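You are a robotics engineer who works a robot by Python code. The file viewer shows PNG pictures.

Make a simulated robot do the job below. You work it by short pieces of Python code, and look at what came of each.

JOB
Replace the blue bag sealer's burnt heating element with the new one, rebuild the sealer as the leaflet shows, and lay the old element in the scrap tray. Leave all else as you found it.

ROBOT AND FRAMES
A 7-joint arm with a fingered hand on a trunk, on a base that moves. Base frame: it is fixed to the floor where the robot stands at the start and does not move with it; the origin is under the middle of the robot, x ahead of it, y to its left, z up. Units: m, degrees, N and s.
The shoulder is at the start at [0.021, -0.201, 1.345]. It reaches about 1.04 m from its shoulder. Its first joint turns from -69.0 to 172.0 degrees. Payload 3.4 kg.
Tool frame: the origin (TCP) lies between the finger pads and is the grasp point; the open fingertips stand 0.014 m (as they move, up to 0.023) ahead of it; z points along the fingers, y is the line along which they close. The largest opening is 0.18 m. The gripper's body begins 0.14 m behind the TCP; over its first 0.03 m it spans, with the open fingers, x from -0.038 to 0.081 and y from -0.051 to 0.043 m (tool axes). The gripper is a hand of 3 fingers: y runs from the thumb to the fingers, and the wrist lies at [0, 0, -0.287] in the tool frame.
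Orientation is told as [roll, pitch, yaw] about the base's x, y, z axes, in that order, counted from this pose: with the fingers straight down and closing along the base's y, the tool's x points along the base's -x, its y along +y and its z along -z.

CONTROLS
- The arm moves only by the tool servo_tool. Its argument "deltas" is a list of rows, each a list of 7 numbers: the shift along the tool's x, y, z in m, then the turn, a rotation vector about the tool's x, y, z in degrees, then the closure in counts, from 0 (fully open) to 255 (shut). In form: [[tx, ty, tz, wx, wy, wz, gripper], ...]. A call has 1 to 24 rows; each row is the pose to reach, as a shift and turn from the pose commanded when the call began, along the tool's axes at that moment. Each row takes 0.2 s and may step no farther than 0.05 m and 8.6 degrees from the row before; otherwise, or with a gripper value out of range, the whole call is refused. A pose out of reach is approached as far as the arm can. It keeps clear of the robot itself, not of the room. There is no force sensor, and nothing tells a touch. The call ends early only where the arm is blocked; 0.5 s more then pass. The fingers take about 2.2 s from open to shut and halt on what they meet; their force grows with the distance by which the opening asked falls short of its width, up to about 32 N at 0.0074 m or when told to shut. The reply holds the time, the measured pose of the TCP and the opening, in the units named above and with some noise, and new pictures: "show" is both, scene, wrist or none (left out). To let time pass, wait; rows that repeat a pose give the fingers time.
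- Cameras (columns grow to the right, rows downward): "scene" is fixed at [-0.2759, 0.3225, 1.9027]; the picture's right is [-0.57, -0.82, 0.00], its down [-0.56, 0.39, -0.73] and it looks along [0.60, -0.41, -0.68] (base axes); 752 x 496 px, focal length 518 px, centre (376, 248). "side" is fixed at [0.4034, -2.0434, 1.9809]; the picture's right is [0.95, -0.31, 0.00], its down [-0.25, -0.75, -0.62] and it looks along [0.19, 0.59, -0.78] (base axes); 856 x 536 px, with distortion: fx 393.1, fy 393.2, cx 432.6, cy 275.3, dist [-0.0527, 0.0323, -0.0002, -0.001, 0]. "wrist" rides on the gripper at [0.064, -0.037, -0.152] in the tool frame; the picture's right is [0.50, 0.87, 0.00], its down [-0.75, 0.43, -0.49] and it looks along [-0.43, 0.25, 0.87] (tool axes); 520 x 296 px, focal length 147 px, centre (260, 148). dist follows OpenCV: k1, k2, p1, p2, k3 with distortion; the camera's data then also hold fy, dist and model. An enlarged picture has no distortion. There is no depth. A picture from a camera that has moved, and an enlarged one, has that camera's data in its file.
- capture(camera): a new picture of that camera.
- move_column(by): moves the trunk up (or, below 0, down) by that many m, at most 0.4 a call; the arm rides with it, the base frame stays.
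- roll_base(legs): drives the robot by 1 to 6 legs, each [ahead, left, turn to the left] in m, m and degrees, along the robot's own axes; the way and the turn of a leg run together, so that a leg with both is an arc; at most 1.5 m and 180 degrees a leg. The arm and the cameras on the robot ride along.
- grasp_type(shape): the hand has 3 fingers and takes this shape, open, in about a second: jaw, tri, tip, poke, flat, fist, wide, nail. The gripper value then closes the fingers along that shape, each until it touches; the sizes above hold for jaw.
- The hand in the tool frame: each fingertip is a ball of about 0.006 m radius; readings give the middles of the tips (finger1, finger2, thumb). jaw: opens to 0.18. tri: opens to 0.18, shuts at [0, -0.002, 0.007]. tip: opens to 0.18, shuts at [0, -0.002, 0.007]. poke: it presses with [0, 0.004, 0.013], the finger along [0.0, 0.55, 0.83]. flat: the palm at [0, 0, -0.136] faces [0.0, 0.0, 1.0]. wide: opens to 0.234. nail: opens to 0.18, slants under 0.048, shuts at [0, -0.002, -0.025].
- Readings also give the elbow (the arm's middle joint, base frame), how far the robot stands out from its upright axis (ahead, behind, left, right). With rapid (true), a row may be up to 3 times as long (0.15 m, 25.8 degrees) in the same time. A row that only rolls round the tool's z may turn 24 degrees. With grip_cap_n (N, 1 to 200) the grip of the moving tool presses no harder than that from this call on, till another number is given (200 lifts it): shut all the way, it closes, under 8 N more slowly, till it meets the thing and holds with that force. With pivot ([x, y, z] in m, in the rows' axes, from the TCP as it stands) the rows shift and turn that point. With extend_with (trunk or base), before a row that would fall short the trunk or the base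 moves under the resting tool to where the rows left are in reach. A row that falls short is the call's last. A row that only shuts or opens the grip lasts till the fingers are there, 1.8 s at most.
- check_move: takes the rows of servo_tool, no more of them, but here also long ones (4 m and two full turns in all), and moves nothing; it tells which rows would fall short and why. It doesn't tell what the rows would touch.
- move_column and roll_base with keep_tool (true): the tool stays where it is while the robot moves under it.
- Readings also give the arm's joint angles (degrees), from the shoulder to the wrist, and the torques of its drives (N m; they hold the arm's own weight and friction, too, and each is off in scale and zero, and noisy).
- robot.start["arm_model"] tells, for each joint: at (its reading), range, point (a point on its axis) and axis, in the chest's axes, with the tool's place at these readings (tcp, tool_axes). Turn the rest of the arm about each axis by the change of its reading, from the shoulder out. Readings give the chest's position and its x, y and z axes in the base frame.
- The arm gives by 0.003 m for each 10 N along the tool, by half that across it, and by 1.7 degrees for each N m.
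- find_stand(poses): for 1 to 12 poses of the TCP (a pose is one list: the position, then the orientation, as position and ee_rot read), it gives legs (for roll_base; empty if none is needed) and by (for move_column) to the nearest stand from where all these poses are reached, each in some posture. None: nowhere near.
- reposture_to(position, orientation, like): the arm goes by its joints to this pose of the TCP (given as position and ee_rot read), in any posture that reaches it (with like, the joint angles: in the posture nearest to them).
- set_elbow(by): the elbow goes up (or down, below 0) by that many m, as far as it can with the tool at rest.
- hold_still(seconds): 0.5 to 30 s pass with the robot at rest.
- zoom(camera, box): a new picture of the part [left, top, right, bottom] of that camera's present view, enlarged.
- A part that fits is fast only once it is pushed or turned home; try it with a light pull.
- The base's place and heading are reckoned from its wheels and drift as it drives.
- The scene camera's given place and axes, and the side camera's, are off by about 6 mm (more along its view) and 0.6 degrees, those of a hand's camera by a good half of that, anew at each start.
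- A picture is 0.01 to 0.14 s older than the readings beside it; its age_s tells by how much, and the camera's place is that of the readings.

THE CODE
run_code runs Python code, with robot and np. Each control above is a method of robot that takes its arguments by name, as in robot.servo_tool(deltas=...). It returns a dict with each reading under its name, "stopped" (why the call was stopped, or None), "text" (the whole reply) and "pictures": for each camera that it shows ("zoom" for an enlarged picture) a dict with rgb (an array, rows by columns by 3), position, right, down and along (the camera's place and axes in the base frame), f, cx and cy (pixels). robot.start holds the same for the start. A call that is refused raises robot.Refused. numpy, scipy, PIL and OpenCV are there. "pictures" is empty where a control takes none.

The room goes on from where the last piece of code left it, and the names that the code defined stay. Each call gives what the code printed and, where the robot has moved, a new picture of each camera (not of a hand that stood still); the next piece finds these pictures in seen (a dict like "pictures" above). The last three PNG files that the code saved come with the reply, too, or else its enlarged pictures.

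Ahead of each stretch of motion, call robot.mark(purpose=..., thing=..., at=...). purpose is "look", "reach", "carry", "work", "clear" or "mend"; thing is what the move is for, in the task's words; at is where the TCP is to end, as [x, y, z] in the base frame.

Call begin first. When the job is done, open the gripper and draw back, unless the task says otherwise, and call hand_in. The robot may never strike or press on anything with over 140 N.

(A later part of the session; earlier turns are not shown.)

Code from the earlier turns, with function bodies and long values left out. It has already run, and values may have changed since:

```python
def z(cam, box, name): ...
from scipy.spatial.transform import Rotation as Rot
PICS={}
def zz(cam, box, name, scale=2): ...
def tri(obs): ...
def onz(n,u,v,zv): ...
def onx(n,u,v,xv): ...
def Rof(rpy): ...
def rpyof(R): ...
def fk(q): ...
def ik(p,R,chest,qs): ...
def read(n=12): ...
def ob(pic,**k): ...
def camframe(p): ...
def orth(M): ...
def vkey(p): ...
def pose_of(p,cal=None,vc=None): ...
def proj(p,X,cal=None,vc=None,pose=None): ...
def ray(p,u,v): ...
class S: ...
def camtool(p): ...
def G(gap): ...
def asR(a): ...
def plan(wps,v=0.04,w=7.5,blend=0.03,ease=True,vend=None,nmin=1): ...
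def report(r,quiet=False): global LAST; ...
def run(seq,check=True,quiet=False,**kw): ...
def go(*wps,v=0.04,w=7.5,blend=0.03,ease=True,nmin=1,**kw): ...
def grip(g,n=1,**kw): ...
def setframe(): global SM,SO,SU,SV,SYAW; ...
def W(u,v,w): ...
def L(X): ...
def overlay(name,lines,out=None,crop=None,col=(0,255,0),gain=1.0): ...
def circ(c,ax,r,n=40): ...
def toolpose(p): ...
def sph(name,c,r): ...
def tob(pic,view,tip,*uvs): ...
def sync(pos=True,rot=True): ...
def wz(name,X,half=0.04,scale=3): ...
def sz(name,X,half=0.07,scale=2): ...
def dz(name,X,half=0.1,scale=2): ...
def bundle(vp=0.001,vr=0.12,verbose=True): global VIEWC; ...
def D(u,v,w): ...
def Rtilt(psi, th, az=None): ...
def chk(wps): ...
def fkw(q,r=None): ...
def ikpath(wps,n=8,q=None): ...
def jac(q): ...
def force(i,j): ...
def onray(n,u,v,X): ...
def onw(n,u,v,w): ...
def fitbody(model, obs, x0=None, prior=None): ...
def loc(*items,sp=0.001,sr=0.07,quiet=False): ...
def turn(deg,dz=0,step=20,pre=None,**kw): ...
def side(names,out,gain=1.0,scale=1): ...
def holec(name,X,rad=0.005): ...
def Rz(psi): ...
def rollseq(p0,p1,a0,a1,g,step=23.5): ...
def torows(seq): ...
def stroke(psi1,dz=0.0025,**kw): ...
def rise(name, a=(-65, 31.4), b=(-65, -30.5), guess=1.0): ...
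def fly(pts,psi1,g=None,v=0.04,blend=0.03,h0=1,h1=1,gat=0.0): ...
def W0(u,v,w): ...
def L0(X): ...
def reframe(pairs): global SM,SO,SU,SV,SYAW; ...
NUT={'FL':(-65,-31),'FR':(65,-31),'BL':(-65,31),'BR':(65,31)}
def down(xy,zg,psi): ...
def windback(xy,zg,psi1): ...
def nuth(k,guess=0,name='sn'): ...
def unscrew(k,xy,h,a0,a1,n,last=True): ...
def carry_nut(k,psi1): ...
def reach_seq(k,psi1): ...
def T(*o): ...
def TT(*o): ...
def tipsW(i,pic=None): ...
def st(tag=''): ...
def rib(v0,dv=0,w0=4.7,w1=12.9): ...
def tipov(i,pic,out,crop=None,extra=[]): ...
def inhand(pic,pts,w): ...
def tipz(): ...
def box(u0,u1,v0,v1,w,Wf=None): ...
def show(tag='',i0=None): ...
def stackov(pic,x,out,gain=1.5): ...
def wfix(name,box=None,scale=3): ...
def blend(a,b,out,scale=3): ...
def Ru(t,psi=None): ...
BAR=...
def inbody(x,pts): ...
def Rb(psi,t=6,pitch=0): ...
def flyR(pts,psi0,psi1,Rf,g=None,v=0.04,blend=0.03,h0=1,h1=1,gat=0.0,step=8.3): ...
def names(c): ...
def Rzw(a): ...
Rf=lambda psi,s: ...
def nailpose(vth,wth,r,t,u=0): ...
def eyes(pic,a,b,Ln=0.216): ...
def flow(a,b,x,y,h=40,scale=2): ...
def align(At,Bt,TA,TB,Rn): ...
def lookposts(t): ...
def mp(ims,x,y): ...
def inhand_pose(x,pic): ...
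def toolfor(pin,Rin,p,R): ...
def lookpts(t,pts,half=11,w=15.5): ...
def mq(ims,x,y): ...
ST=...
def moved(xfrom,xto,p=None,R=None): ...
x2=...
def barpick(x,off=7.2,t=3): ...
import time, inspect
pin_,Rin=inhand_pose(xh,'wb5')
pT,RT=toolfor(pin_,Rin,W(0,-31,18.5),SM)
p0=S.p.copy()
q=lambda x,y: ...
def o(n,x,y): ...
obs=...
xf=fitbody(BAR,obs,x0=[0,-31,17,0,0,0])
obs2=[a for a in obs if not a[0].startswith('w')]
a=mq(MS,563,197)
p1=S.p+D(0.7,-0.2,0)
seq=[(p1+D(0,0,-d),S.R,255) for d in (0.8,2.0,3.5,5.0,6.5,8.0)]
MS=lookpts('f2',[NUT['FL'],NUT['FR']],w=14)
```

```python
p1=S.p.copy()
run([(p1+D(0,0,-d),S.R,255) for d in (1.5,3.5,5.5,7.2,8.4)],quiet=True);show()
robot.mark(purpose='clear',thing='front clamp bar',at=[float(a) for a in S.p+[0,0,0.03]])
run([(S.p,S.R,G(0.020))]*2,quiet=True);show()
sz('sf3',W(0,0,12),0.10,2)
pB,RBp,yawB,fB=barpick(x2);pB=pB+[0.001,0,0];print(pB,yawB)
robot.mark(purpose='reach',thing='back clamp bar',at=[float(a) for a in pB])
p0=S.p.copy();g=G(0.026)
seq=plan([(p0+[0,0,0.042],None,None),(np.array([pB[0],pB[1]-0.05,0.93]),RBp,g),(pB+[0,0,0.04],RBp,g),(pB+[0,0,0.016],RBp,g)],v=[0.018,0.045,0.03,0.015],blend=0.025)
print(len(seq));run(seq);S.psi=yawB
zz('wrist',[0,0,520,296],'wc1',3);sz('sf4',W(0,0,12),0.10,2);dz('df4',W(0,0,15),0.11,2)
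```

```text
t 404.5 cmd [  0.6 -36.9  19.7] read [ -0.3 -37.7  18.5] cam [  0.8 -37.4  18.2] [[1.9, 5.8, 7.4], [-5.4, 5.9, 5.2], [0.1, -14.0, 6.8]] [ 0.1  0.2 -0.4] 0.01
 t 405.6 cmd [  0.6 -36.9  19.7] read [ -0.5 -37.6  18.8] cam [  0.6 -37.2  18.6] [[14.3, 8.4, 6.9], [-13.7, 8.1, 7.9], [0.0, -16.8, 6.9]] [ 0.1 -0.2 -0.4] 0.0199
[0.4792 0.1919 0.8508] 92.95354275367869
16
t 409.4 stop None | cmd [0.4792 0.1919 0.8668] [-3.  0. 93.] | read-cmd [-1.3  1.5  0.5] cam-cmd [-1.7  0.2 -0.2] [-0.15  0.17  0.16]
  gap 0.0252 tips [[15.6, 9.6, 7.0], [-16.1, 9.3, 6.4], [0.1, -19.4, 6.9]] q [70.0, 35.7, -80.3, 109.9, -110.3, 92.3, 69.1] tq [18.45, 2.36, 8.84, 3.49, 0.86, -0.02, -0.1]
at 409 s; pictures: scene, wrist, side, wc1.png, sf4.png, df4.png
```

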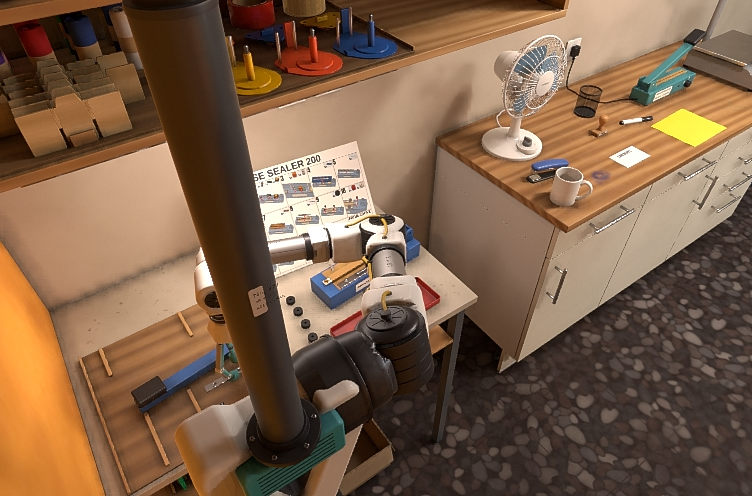

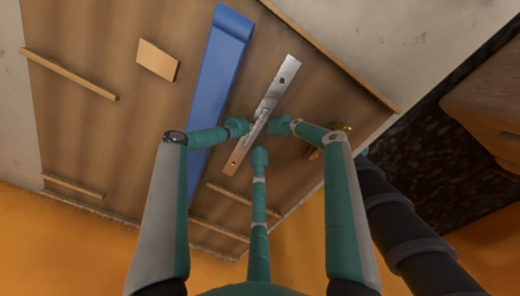

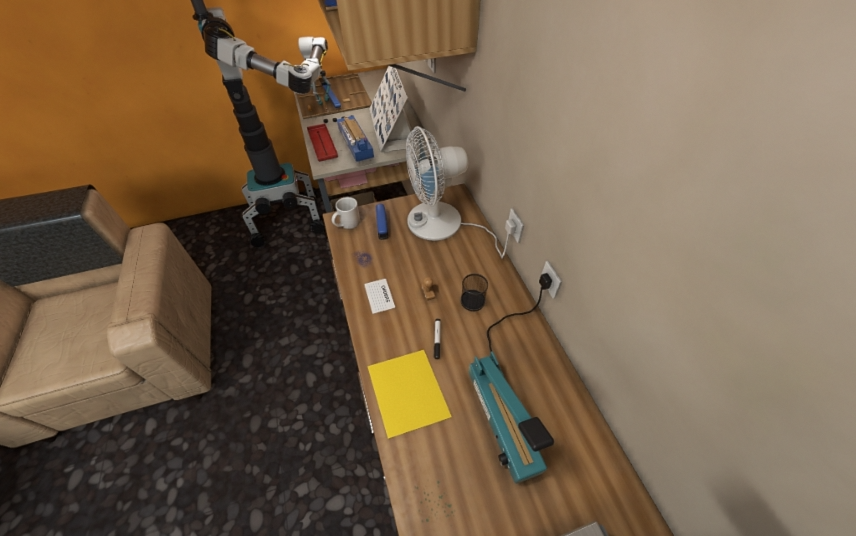

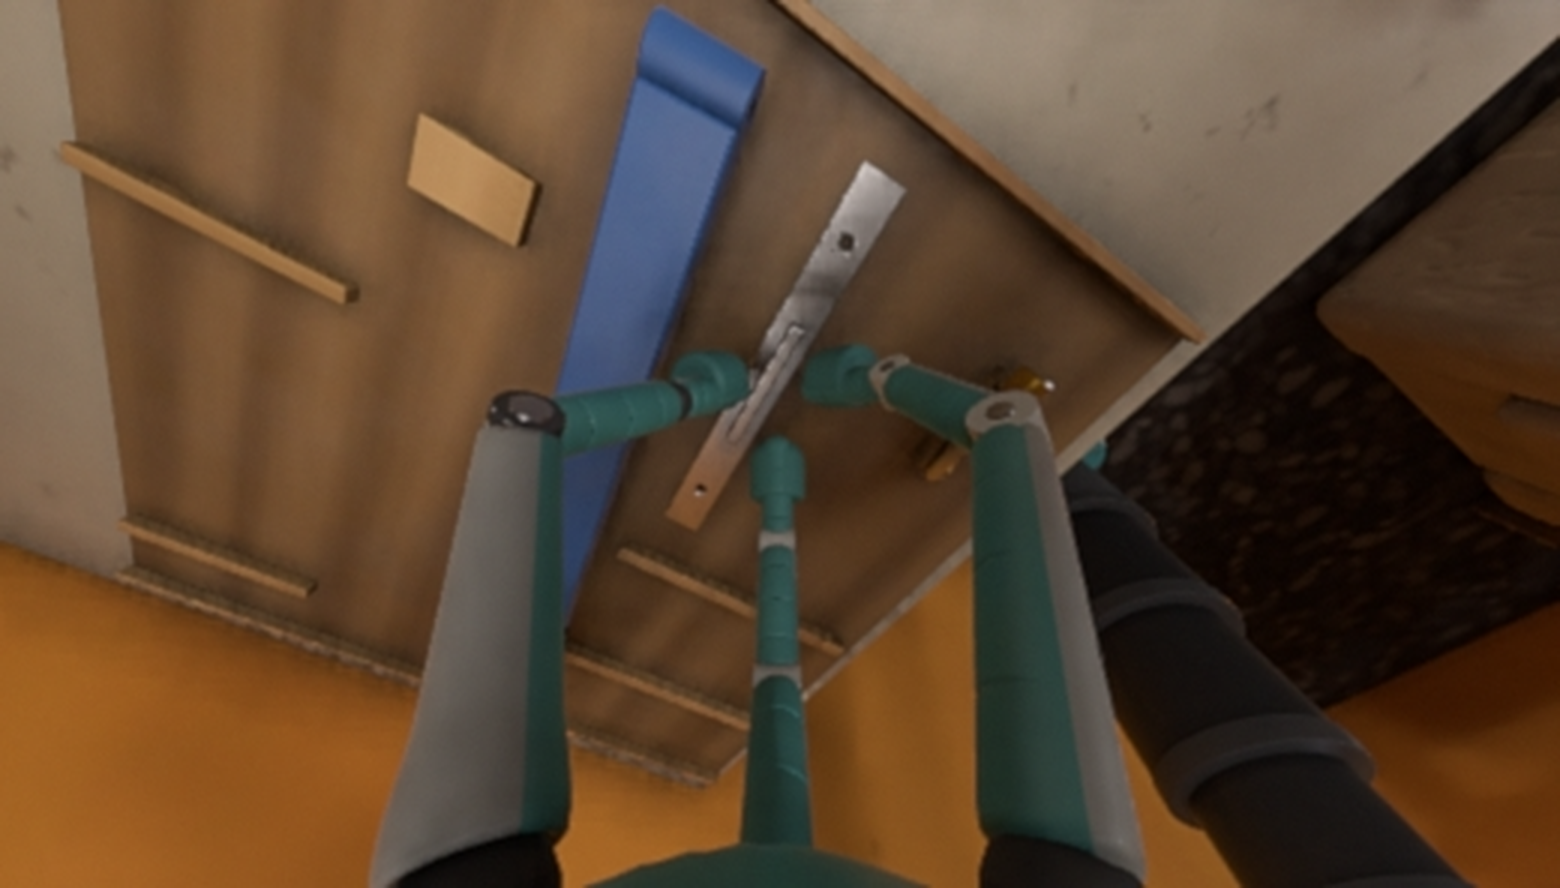

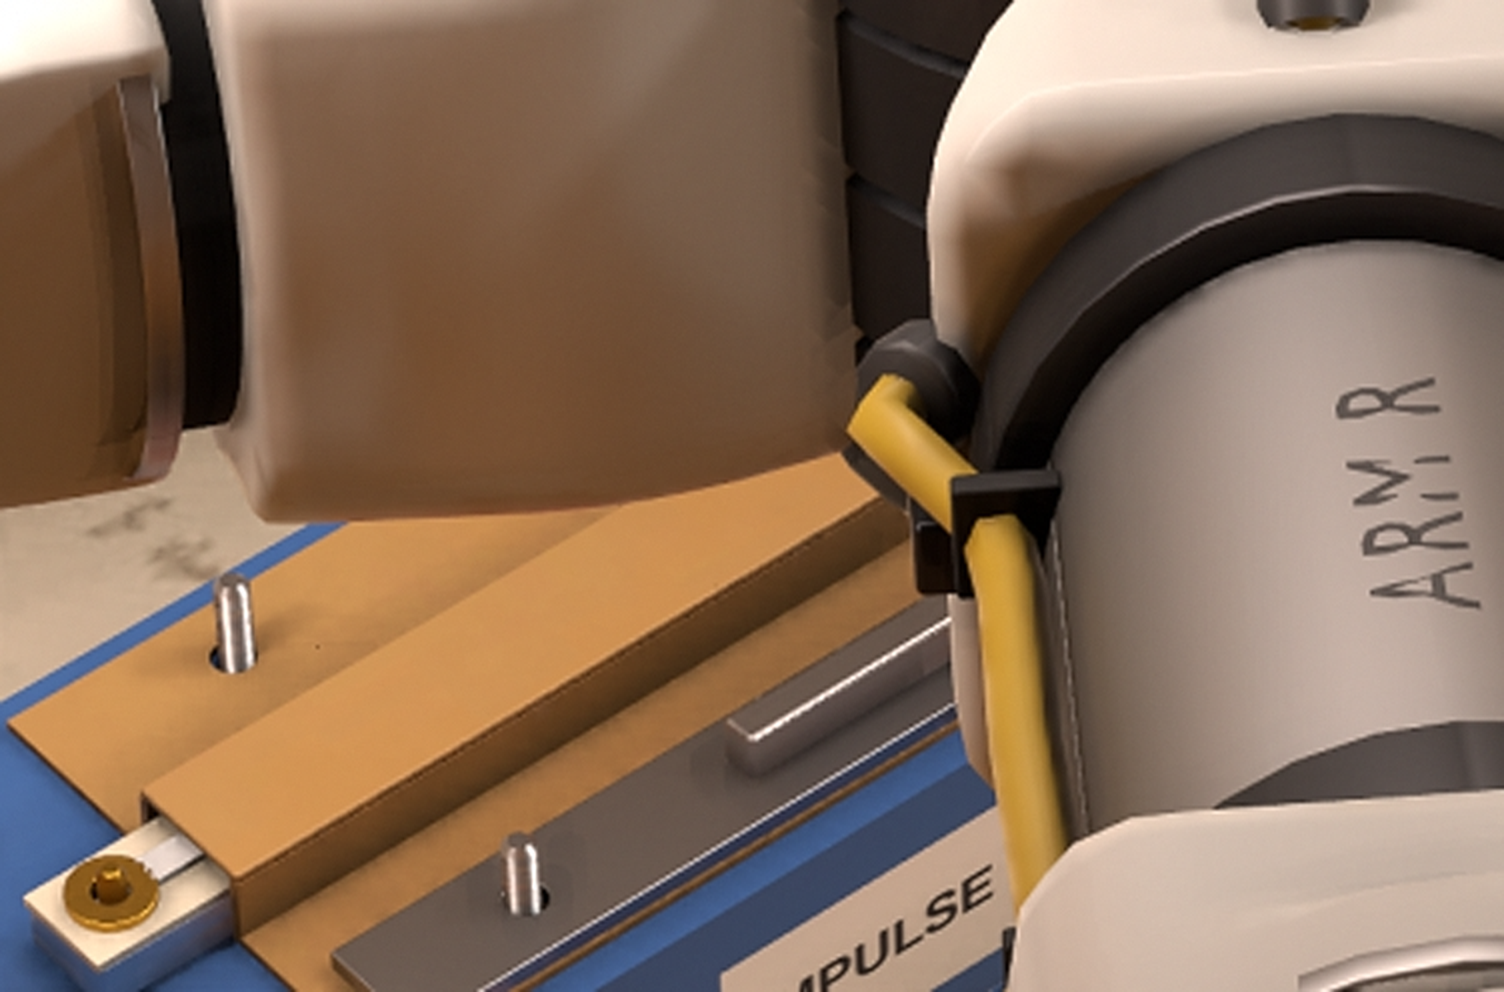

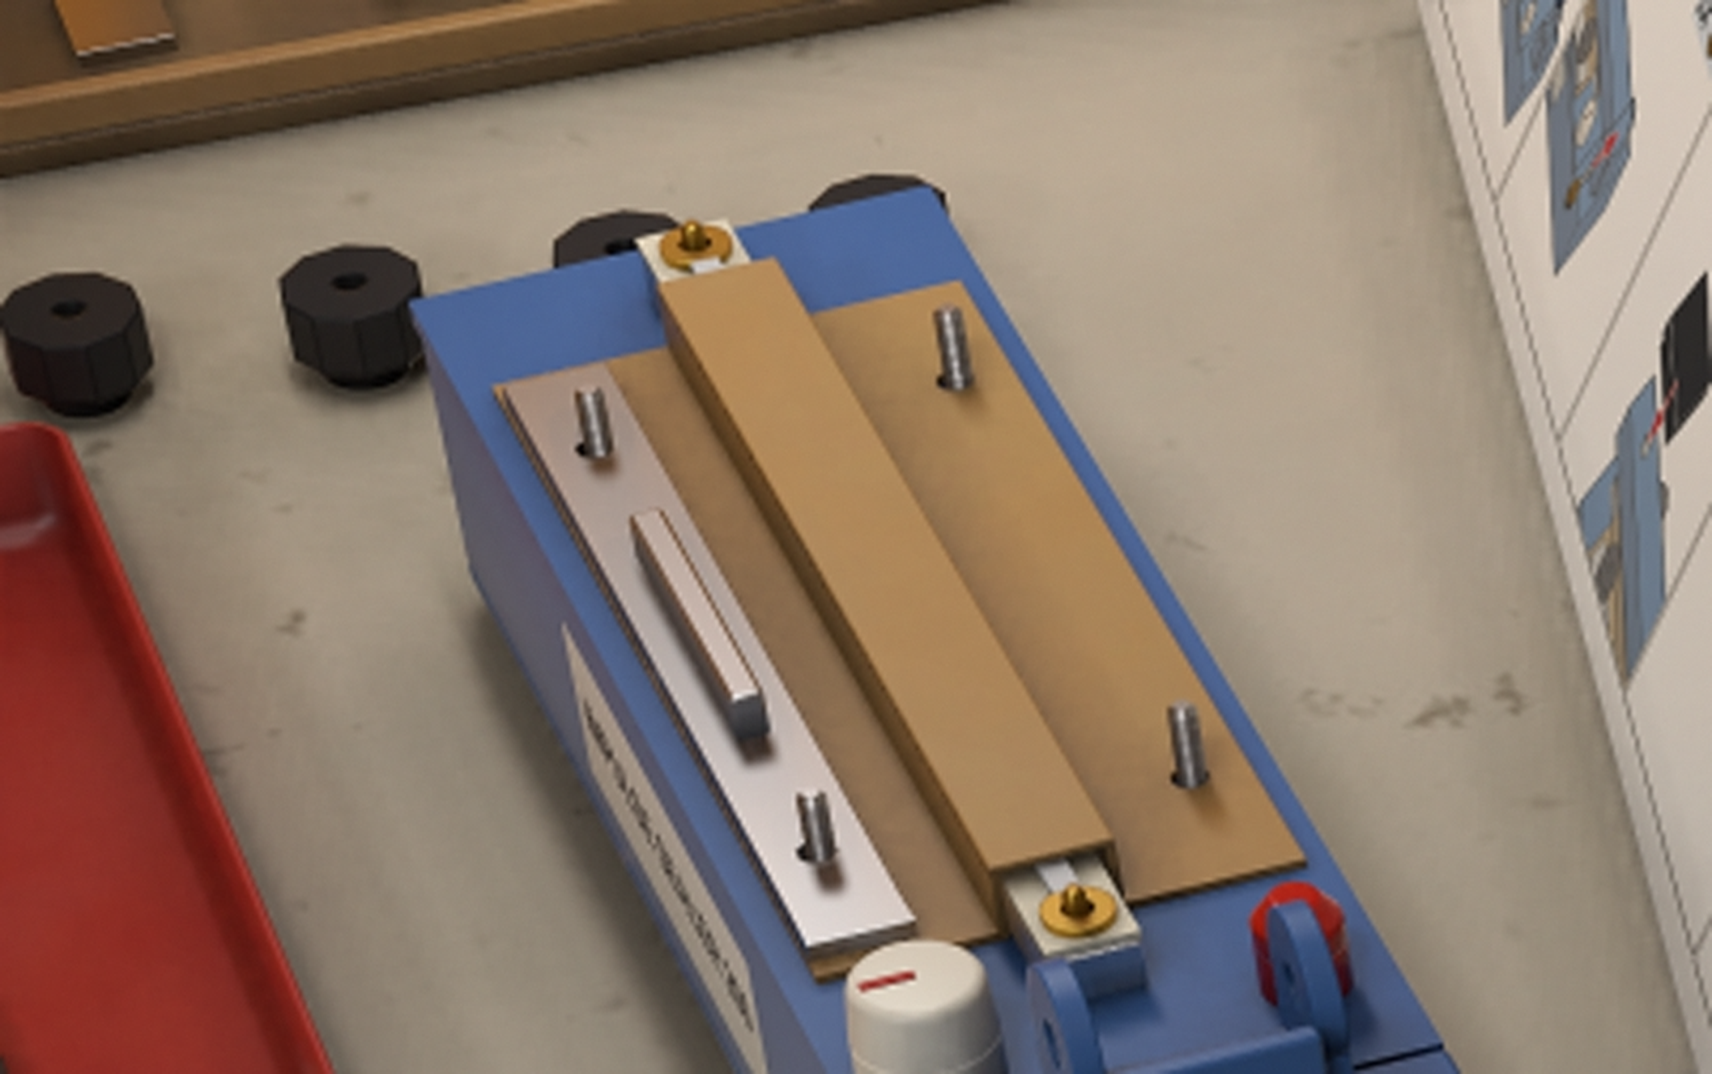

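```python
a,b=eyes('wc1',(846,242),(700,490),0.130);c=(a+b)/2;tp,tR=toolpose(PICS['wc1'])
d=b-a;print(a,b,c,np.degrees(np.arctan2(d[1],d[0])));print('offset',(tp-c)@fB*1000,'along',(tp-c)@np.array([fB[1],-fB[0],0])*1000,'height',(tp-c)[2]*1000)
for i in range(len(S.log)-16,len(S.log)):
    e=S.log[i];print(i,e[0].round(4),e[4].round(4),(np.array(e[8])*1000).round(1).tolist())
wz('wc1z',c,0.09,3)
```

```text
[0.4889 0.1278 0.8406] [0.4819 0.2576 0.8406] [0.4854 0.1927 0.8406] 93.10579238398559
offset 7.911213170932978 along -0.18755379902594385 height 25.973788176914205
150 [0.4302 0.363  0.8592] [0.4288 0.3634 0.8597] [[16.2, 9.6, 6.6], [-16.2, 9.9, 7.3], [-0.3, -21.0, 7.3]]
151 [0.4302 0.363  0.8752] [0.4284 0.3628 0.8745] [[16.3, 8.9, 6.9], [-15.8, 9.3, 7.0], [-0.3, -21.0, 7.3]]
152 [ 0.5733 -0.2088  0.9204] [ 0.5737 -0.2097  0.9196] [[16.3, 8.9, 6.9], [-15.8, 9.3, 7.0], [-0.3, -21.0, 7.3]]
153 [ 0.5727 -0.2092  0.9042] [ 0.5736 -0.2085  0.9031] [[16.3, 8.9, 6.9], [-15.8, 9.3, 7.0], [-0.3, -21.0, 7.3]]
154 [ 0.5727 -0.2096  0.9009] [ 0.574  -0.209   0.9017] [[16.3, 8.9, 6.9], [-15.8, 9.3, 7.0], [-0.3, -21.0, 7.3]]
155 [ 0.5724 -0.2067  0.9289] [ 0.5721 -0.2062  0.9282] [[20.8, 11.9, 7.5], [-20.1, 10.6, 7.2], [0.6, -22.4, 7.3]]
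156 [0.4434 0.1909 0.8668] [0.4423 0.1893 0.8659] [[17.6, 10.2, 6.4], [-17.1, 10.3, 6.4], [0.5, -18.8, 6.5]]
157 [0.444  0.1914 0.8489] [0.4425 0.1913 0.8503] [[16.9, 8.9, 7.2], [-17.4, 8.8, 6.7], [0.5, -18.8, 6.5]]
158 [0.444  0.1914 0.8483] [0.4425 0.1911 0.8507] [[8.6, 6.4, 8.2], [-11.4, 7.4, 7.2], [0.3, -15.2, 7.9]]
159 [0.444  0.1914 0.8483] [0.4436 0.1894 0.8502] [[2.8, 7.0, 6.4], [-5.8, 6.5, 6.4], [0.1, -14.0, 6.8]]
160 [0.444  0.1908 0.8643] [0.4437 0.1909 0.863 ] [[1.9, 5.8, 7.4], [-5.4, 5.9, 5.2], [0.1, -14.0, 6.8]]
161 [ 0.5423 -0.2124  0.9219] [ 0.5422 -0.2126  0.9204] [[1.9, 5.8, 7.4], [-5.4, 5.9, 5.2], [0.1, -14.0, 6.8]]
162 [ 0.5422 -0.2131  0.9139] [ 0.5429 -0.2136  0.9121] [[1.9, 5.8, 7.4], [-5.4, 5.9, 5.2], [0.1, -14.0, 6.8]]
163 [ 0.5422 -0.2131  0.9055] [ 0.5417 -0.2133  0.9039] [[1.9, 5.8, 7.4], [-5.4, 5.9, 5.2], [0.1, -14.0, 6.8]]
164 [ 0.5422 -0.2131  0.9055] [ 0.5418 -0.2131  0.9043] [[14.3, 8.4, 6.9], [-13.7, 8.1, 7.9], [0.0, -16.8, 6.9]]
165 [0.4792 0.1919 0.8668] [0.4775 0.1921 0.8666] [[15.6, 9.6, 7.0], [-16.1, 9.3, 6.4], [0.1, -19.4, 6.9]]
at 409 s; pictures: wc1z.png
```

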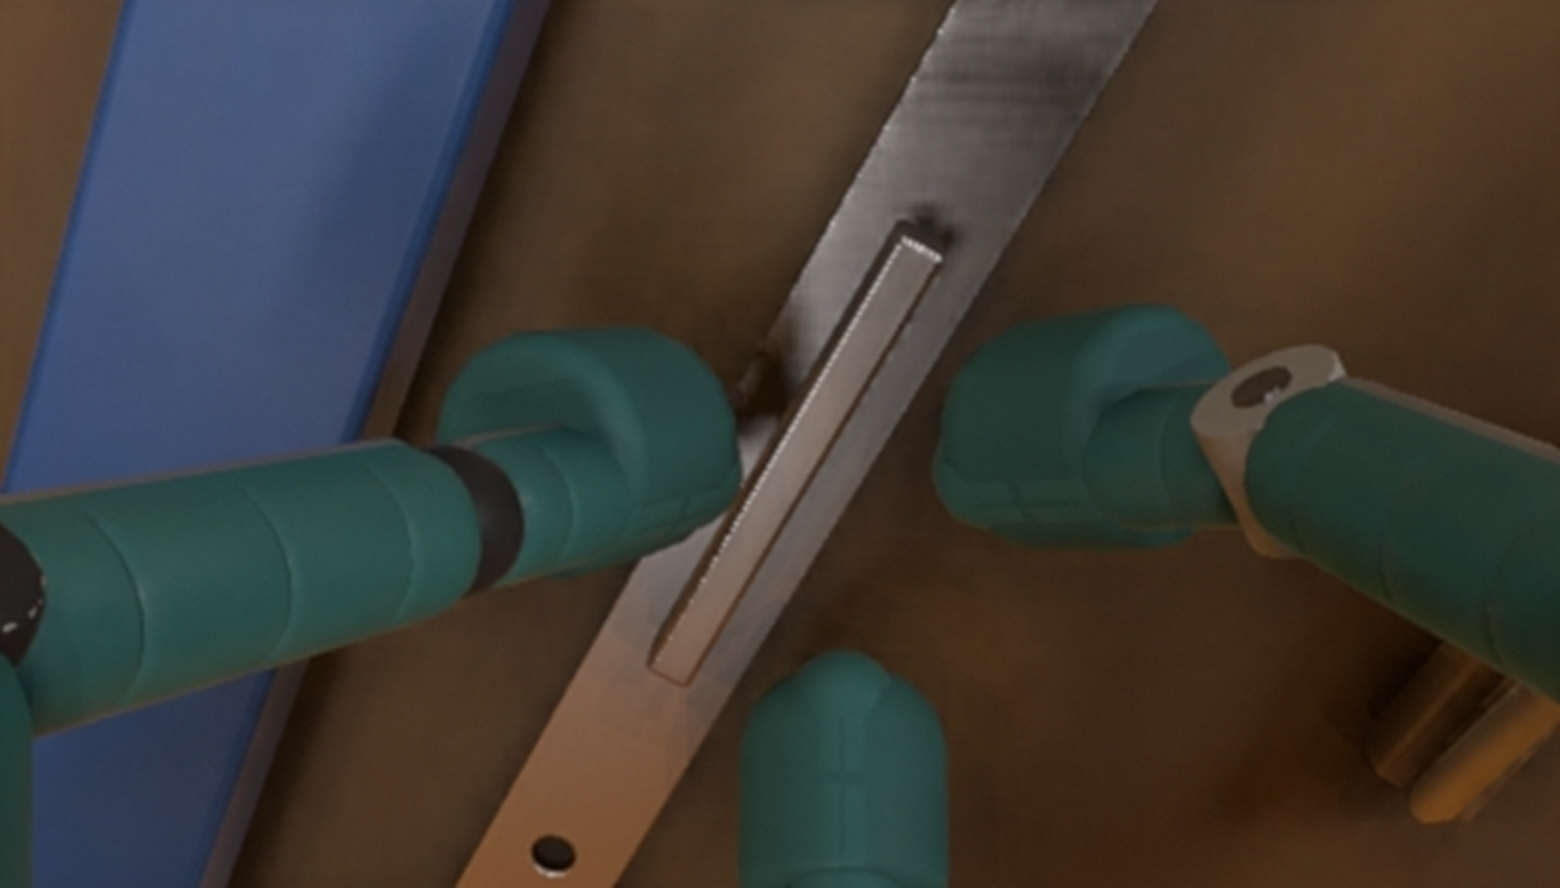

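```python
pg=np.array([0.4799,0.1923,0.8489]);g=G(0.026)
go((pg,RBp,g),v=0.008)
robot.mark(purpose='carry',thing='back clamp bar',at=[float(a) for a in W(0,25.5,19)])
pg2=pg-[0,0,0.0006]
run([(pg2,RBp,255)]*3,grip_cap_n=5)
run([(pg2,RBp,255)]*4,grip_cap_n=9)
zz('wrist',[0,0,520,296],'wc2',3)
```

```text
t 410.4 stop None | cmd [0.4799 0.1923 0.8489] [-3.  0. 93.] | read-cmd [-1.3  1.6  1.7] cam-cmd [-2.7 -0.9  1.9] [-0.14  0.2   0.12]
  gap 0.0253 tips [[15.6, 9.6, 7.0], [-16.1, 9.3, 6.4], [0.1, -19.4, 6.9]] q [68.7, 35.6, -81.0, 109.2, -111.8, 91.0, 68.6] tq [17.26, 2.49, 7.67, 2.78, 0.55, -0.13, -0.08]
t 412.0 stop None | cmd [0.4799 0.1923 0.8483] [-3.  0. 93.] | read-cmd [-0.1  2.7  3. ] cam-cmd [-2.6  1.3  2.8] [0.2  0.17 0.3 ]
  gap 0.0154 tips [[13.0, 6.2, 6.8], [-7.9, 6.4, 7.3], [-0.8, -14.7, 7.5]] q [68.6, 35.7, -80.9, 109.1, -111.6, 90.7, 68.3] tq [16.62, 3.72, 6.89, 2.09, -0.14, 0.3, -0.08]
t 413.0 stop None | cmd [0.4799 0.1923 0.8483] [-3.  0. 93.] | read-cmd [-1.4  1.7  1.9] cam-cmd [-1.9  1.9  1.7] [ 0.21 -0.1   0.27]
  gap 0.0158 tips [[5.9, 5.9, 4.9], [-3.2, 6.0, 6.4], [0.2, -15.4, 6.8]] q [68.6, 35.8, -81.0, 109.2, -111.9, 90.6, 68.5] tq [16.51, 3.24, 6.52, 3.05, 0.65, 0.54, -0.03]
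at 413 s; pictures: scene, wrist, side, wc2.png
```

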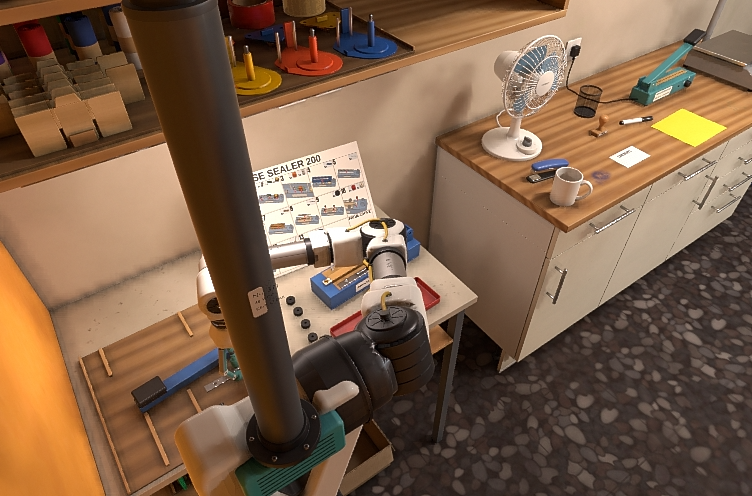

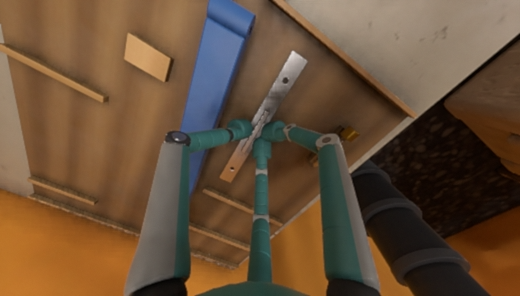

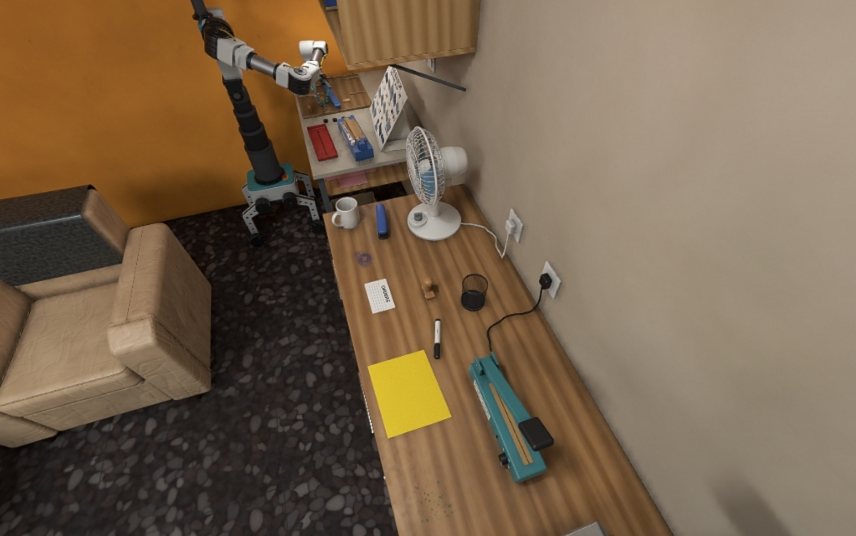

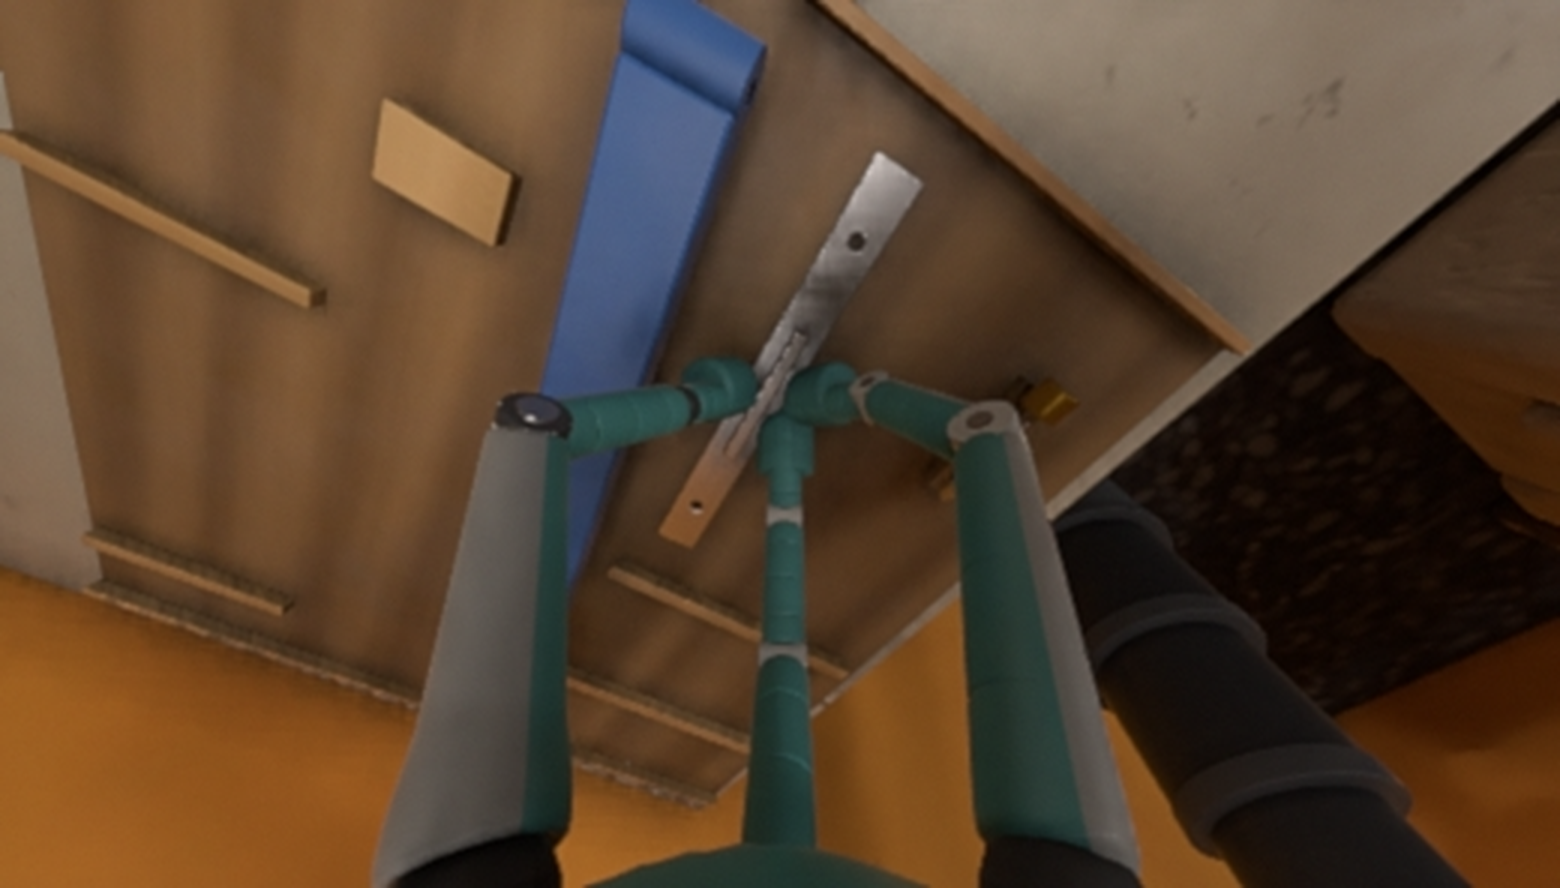

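```python
p0=S.p.copy()
run([(p0+[0,0,d/1000],RBp,255) for d in (1.5,3,4.5,6,7.5,9,11,13.5,16)])
zz('wrist',[150,10,400,230],'wc3',3);c=np.array([0.4854,0.1927,0.85]);sz('sc3',c,0.10,2);dz('dc3',c,0.11,2)
```

```text
t 415.2 stop None | cmd [0.4799 0.1923 0.8643] [-3.  0. 93.] | read-cmd [-0.3  0.8 -1.3] cam-cmd [-0.8 -0.1 -2. ] [0.   0.09 0.16]
  gap 0.0153 tips [[5.9, 5.9, 4.9], [-1.6, 5.8, 5.5], [-0.1, -13.0, 5.8]] q [69.6, 35.8, -80.2, 109.7, -110.5, 91.9, 68.8] tq [19.63, 1.2, 9.2, 3.58, 1.03, 0.15, -0.06]
at 415 s; pictures: scene, wrist, side, wc3.png, sc3.png, dc3.png
```

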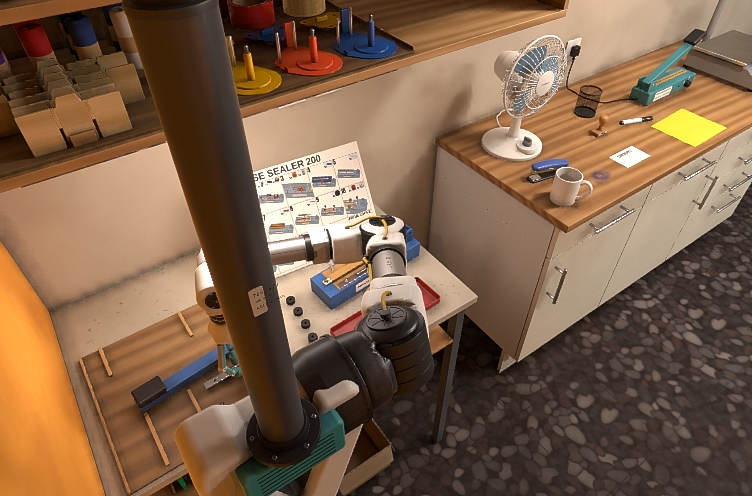

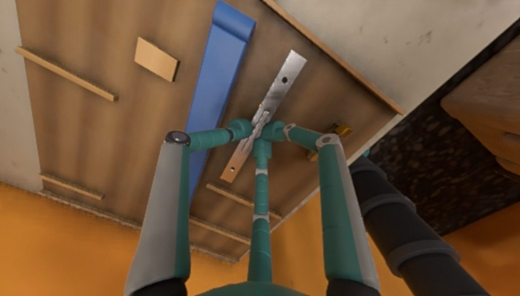

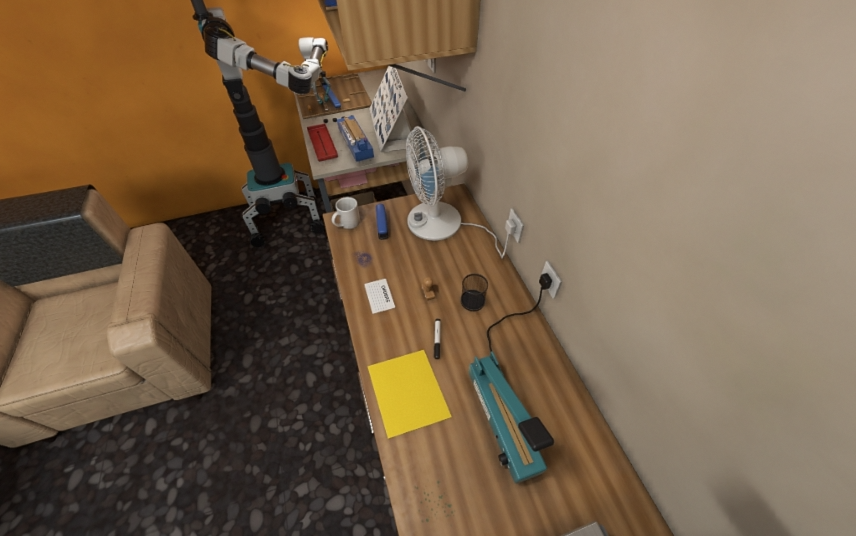

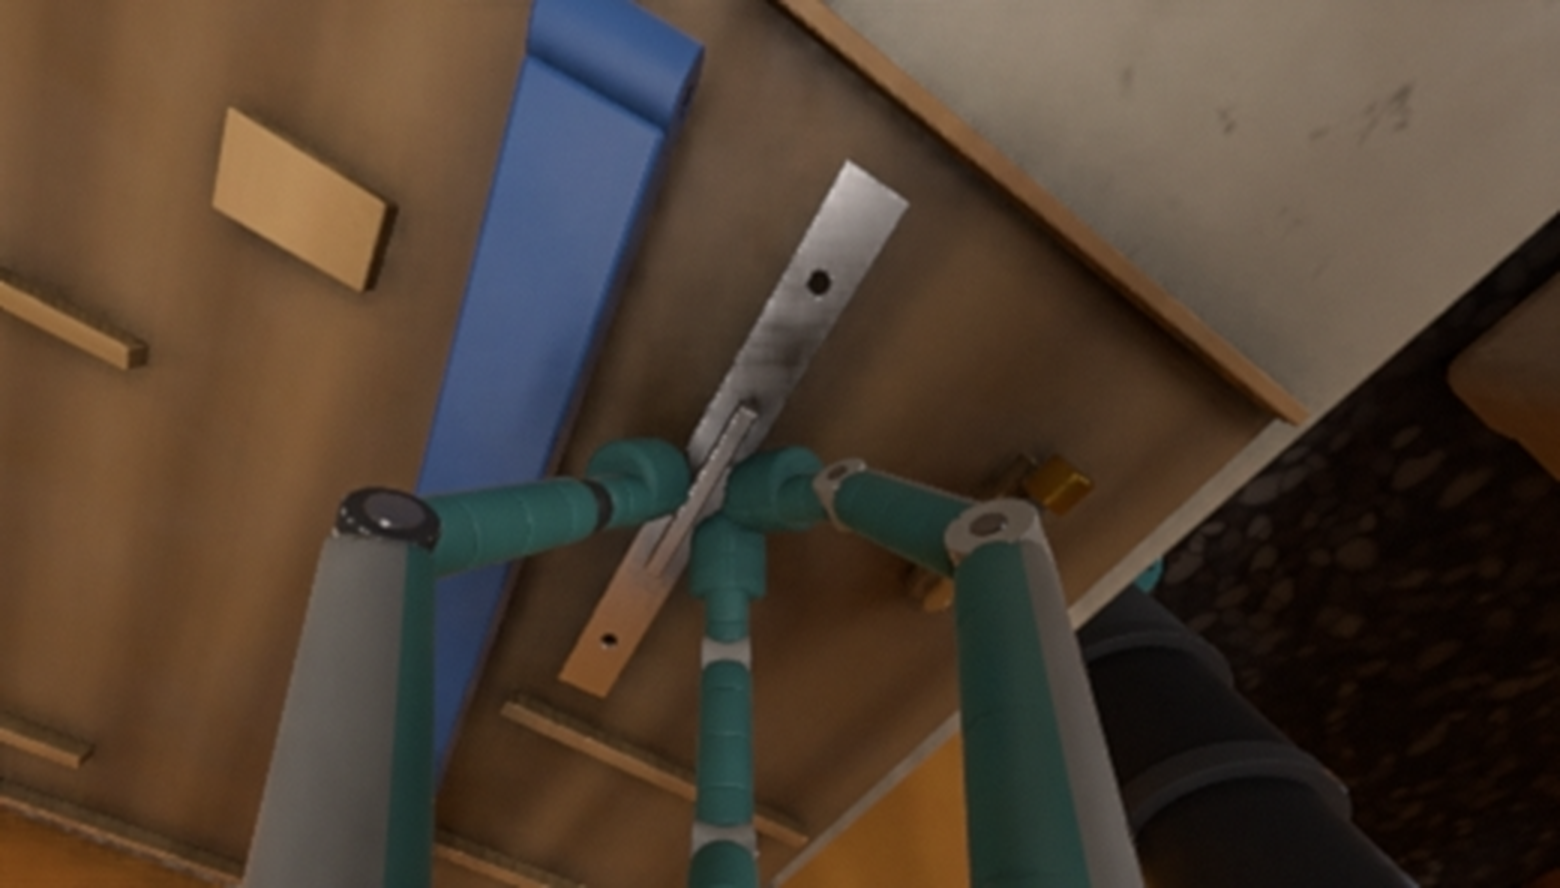

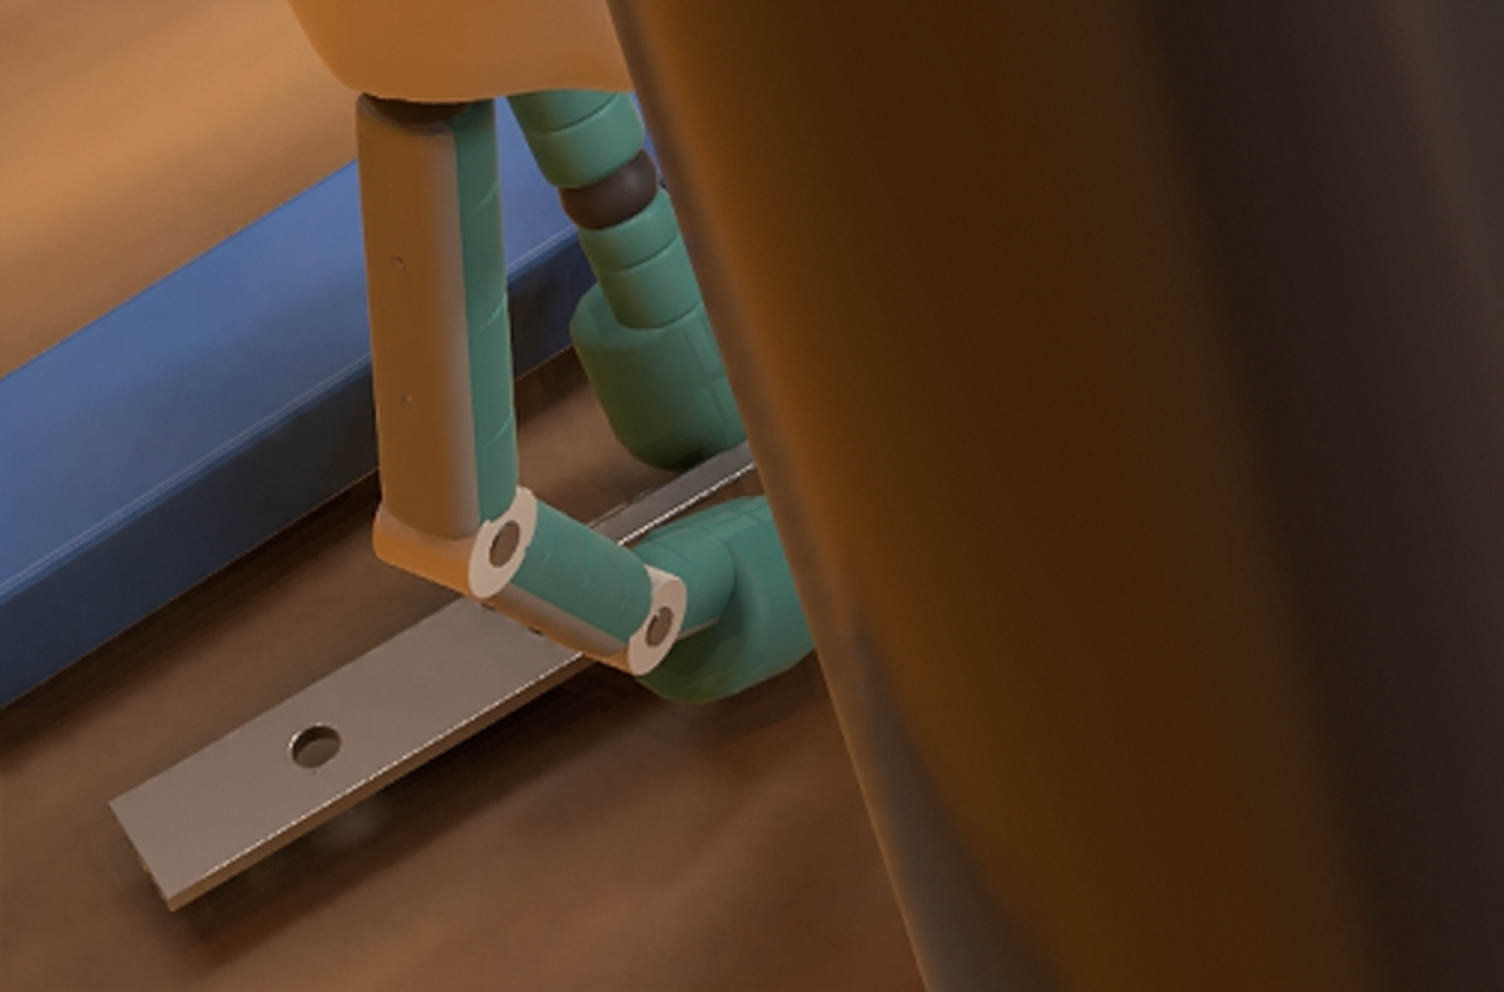

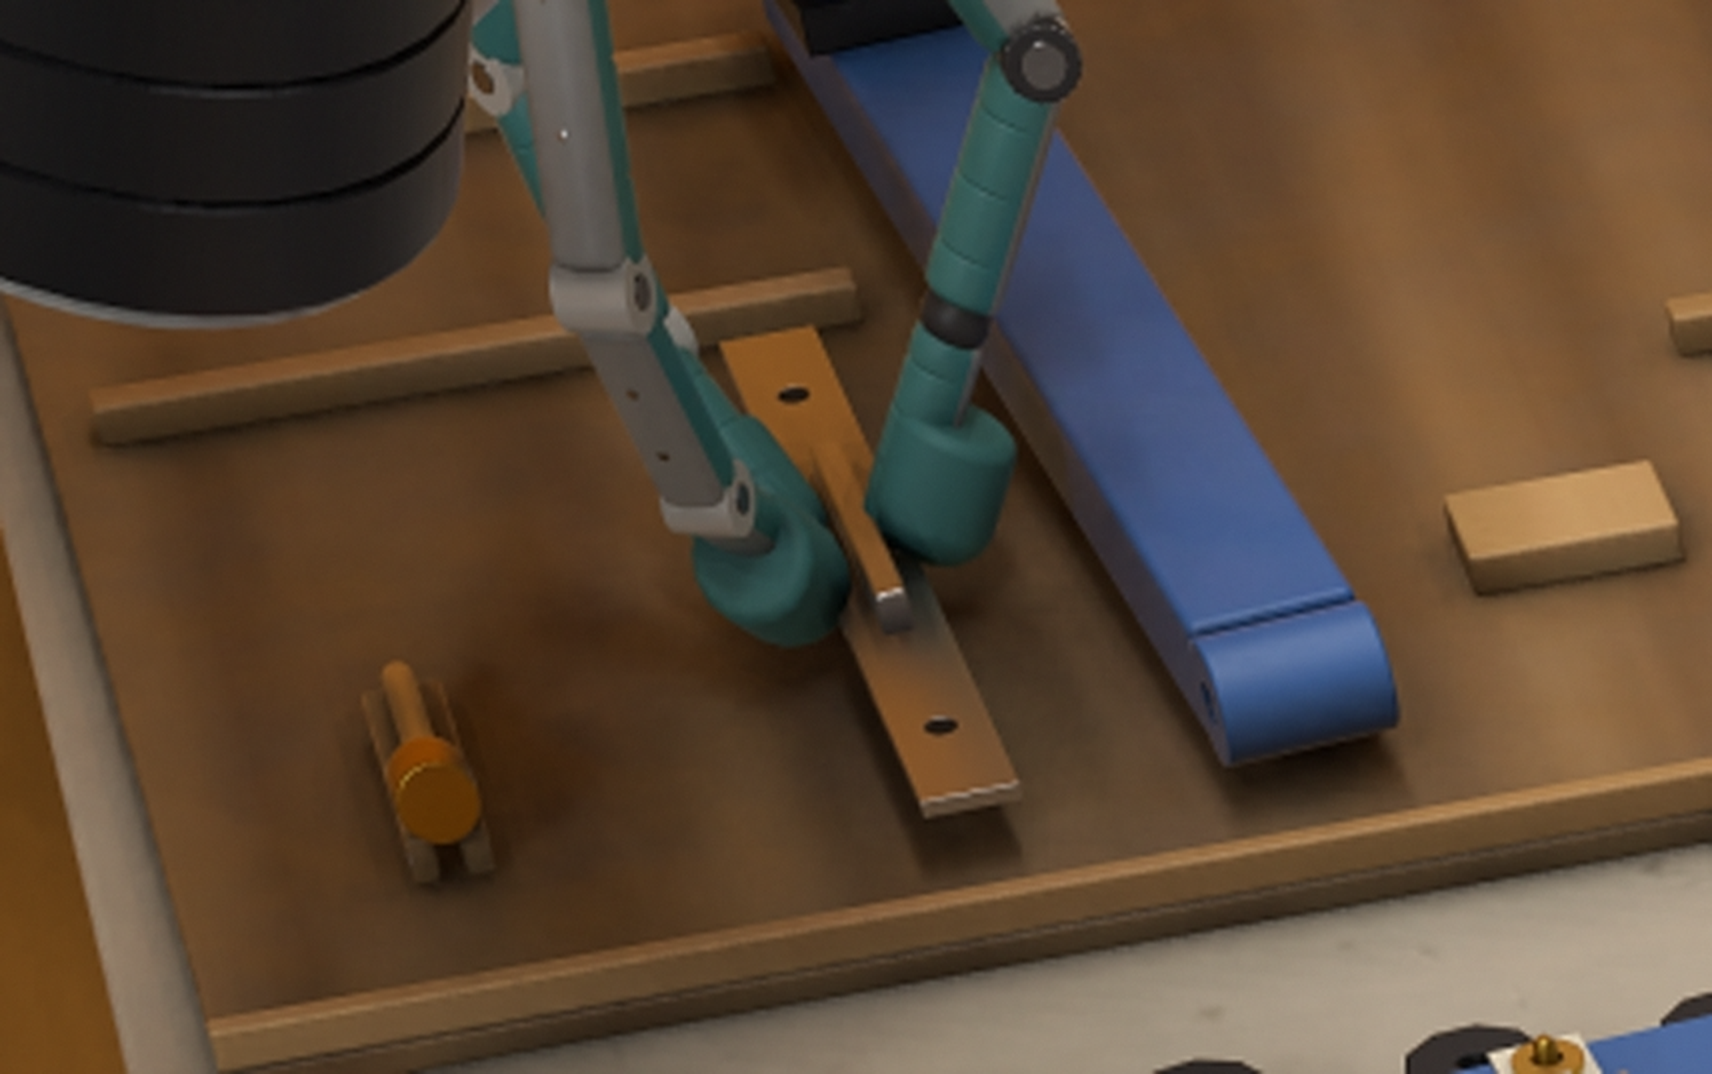

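```python
obs=[('wc3','hR',818,283),('wc3','hL',609,640),('wc3','iR',849,160),('wc3','oR',909,204),('wc3','iL',558,678),('wc3','oL',603,697),
('dc3','hL',793,394),('dc3','hR',940,725),('dc3','oR',922,801),('dc3','iR',1018,785),('dc3','oL',720,343),('dc3','iL',814,326),('sc3','hL',315,745),('sc3','iL',109,802),('sc3','oL',172,897)]
xh=fitbody(BAR,obs,x0=x2)
pin_,Rin=inhand_pose(xh,'wc3');print(pin_*1000,Rin.round(3))
pT,RT=toolfor(pin_,Rin,W(0.5,31.0,18.5),SM@Rot.from_rotvec([0,0,np.radians(0.0)]).as_matrix());print(pT,rpyof(RT),L(pT))
assert abs(rpyof(RT)[0])<8 and abs(rpyof(RT)[1])<4
p0=S.p.copy()
seq=plan([(p0+[0.002,-0.005,0.038],None,None),(np.array([0.52,0.09,0.945]),None,None),(np.array([pT[0]-0.002,pT[1]+0.02,0.945]),RT,None),(pT,RT,None)],v=[0.015,0.03,0.03,0.010],blend=0.03)
print(len(seq))
run(seq);S.psi=rpyof(RT)[2]
MS=lookpts('g1',[NUT['BL'],NUT['BR']],w=19)
```

```text
fit [-406.48  -53.5   -38.58   -0.58   -0.09   -2.15] sd [0.14 0.16 0.16 1.12 0.11 0.09] res [ 5. -0.  2.  1.  2. -1.  5. -1.  2.  1.  2.  2.  3. -0.  2.  1. -0.  1.  3. -1.  2. -2.  2. -2.  2.  1. -1.  1. -4.  2.]
[ 2.2049 -5.7016 15.4593] [[ 1.    -0.006 -0.002]
 [-0.006 -0.998 -0.061]
 [-0.002  0.061 -0.998]]
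[ 0.6029 -0.2048  0.9193] [-3.4833 -0.1144 95.2726] [-1.7161 24.3833 33.5887]
21
t 419.7 stop None | cmd [ 0.6029 -0.2048  0.9193] [-3.5 -0.1 95.3] | read-cmd [ 1.1  1.5 -0.6] cam-cmd [-0.7 -0.1 -1.5] [-0.18  0.14  0.32]
  gap 0.0152 tips [[5.9, 5.9, 4.9], [-1.6, 5.8, 5.5], [-0.1, -13.0, 5.8]] q [72.8, 68.4, -72.4, 80.4, -97.5, 85.5, 5.5] tq [16.31, 6.65, 9.46, 1.76, 1.1, -0.1, -0.09]
at 420 s; pictures: scene, wrist, side, ddg1.png, mos.png, ssg1.png
```

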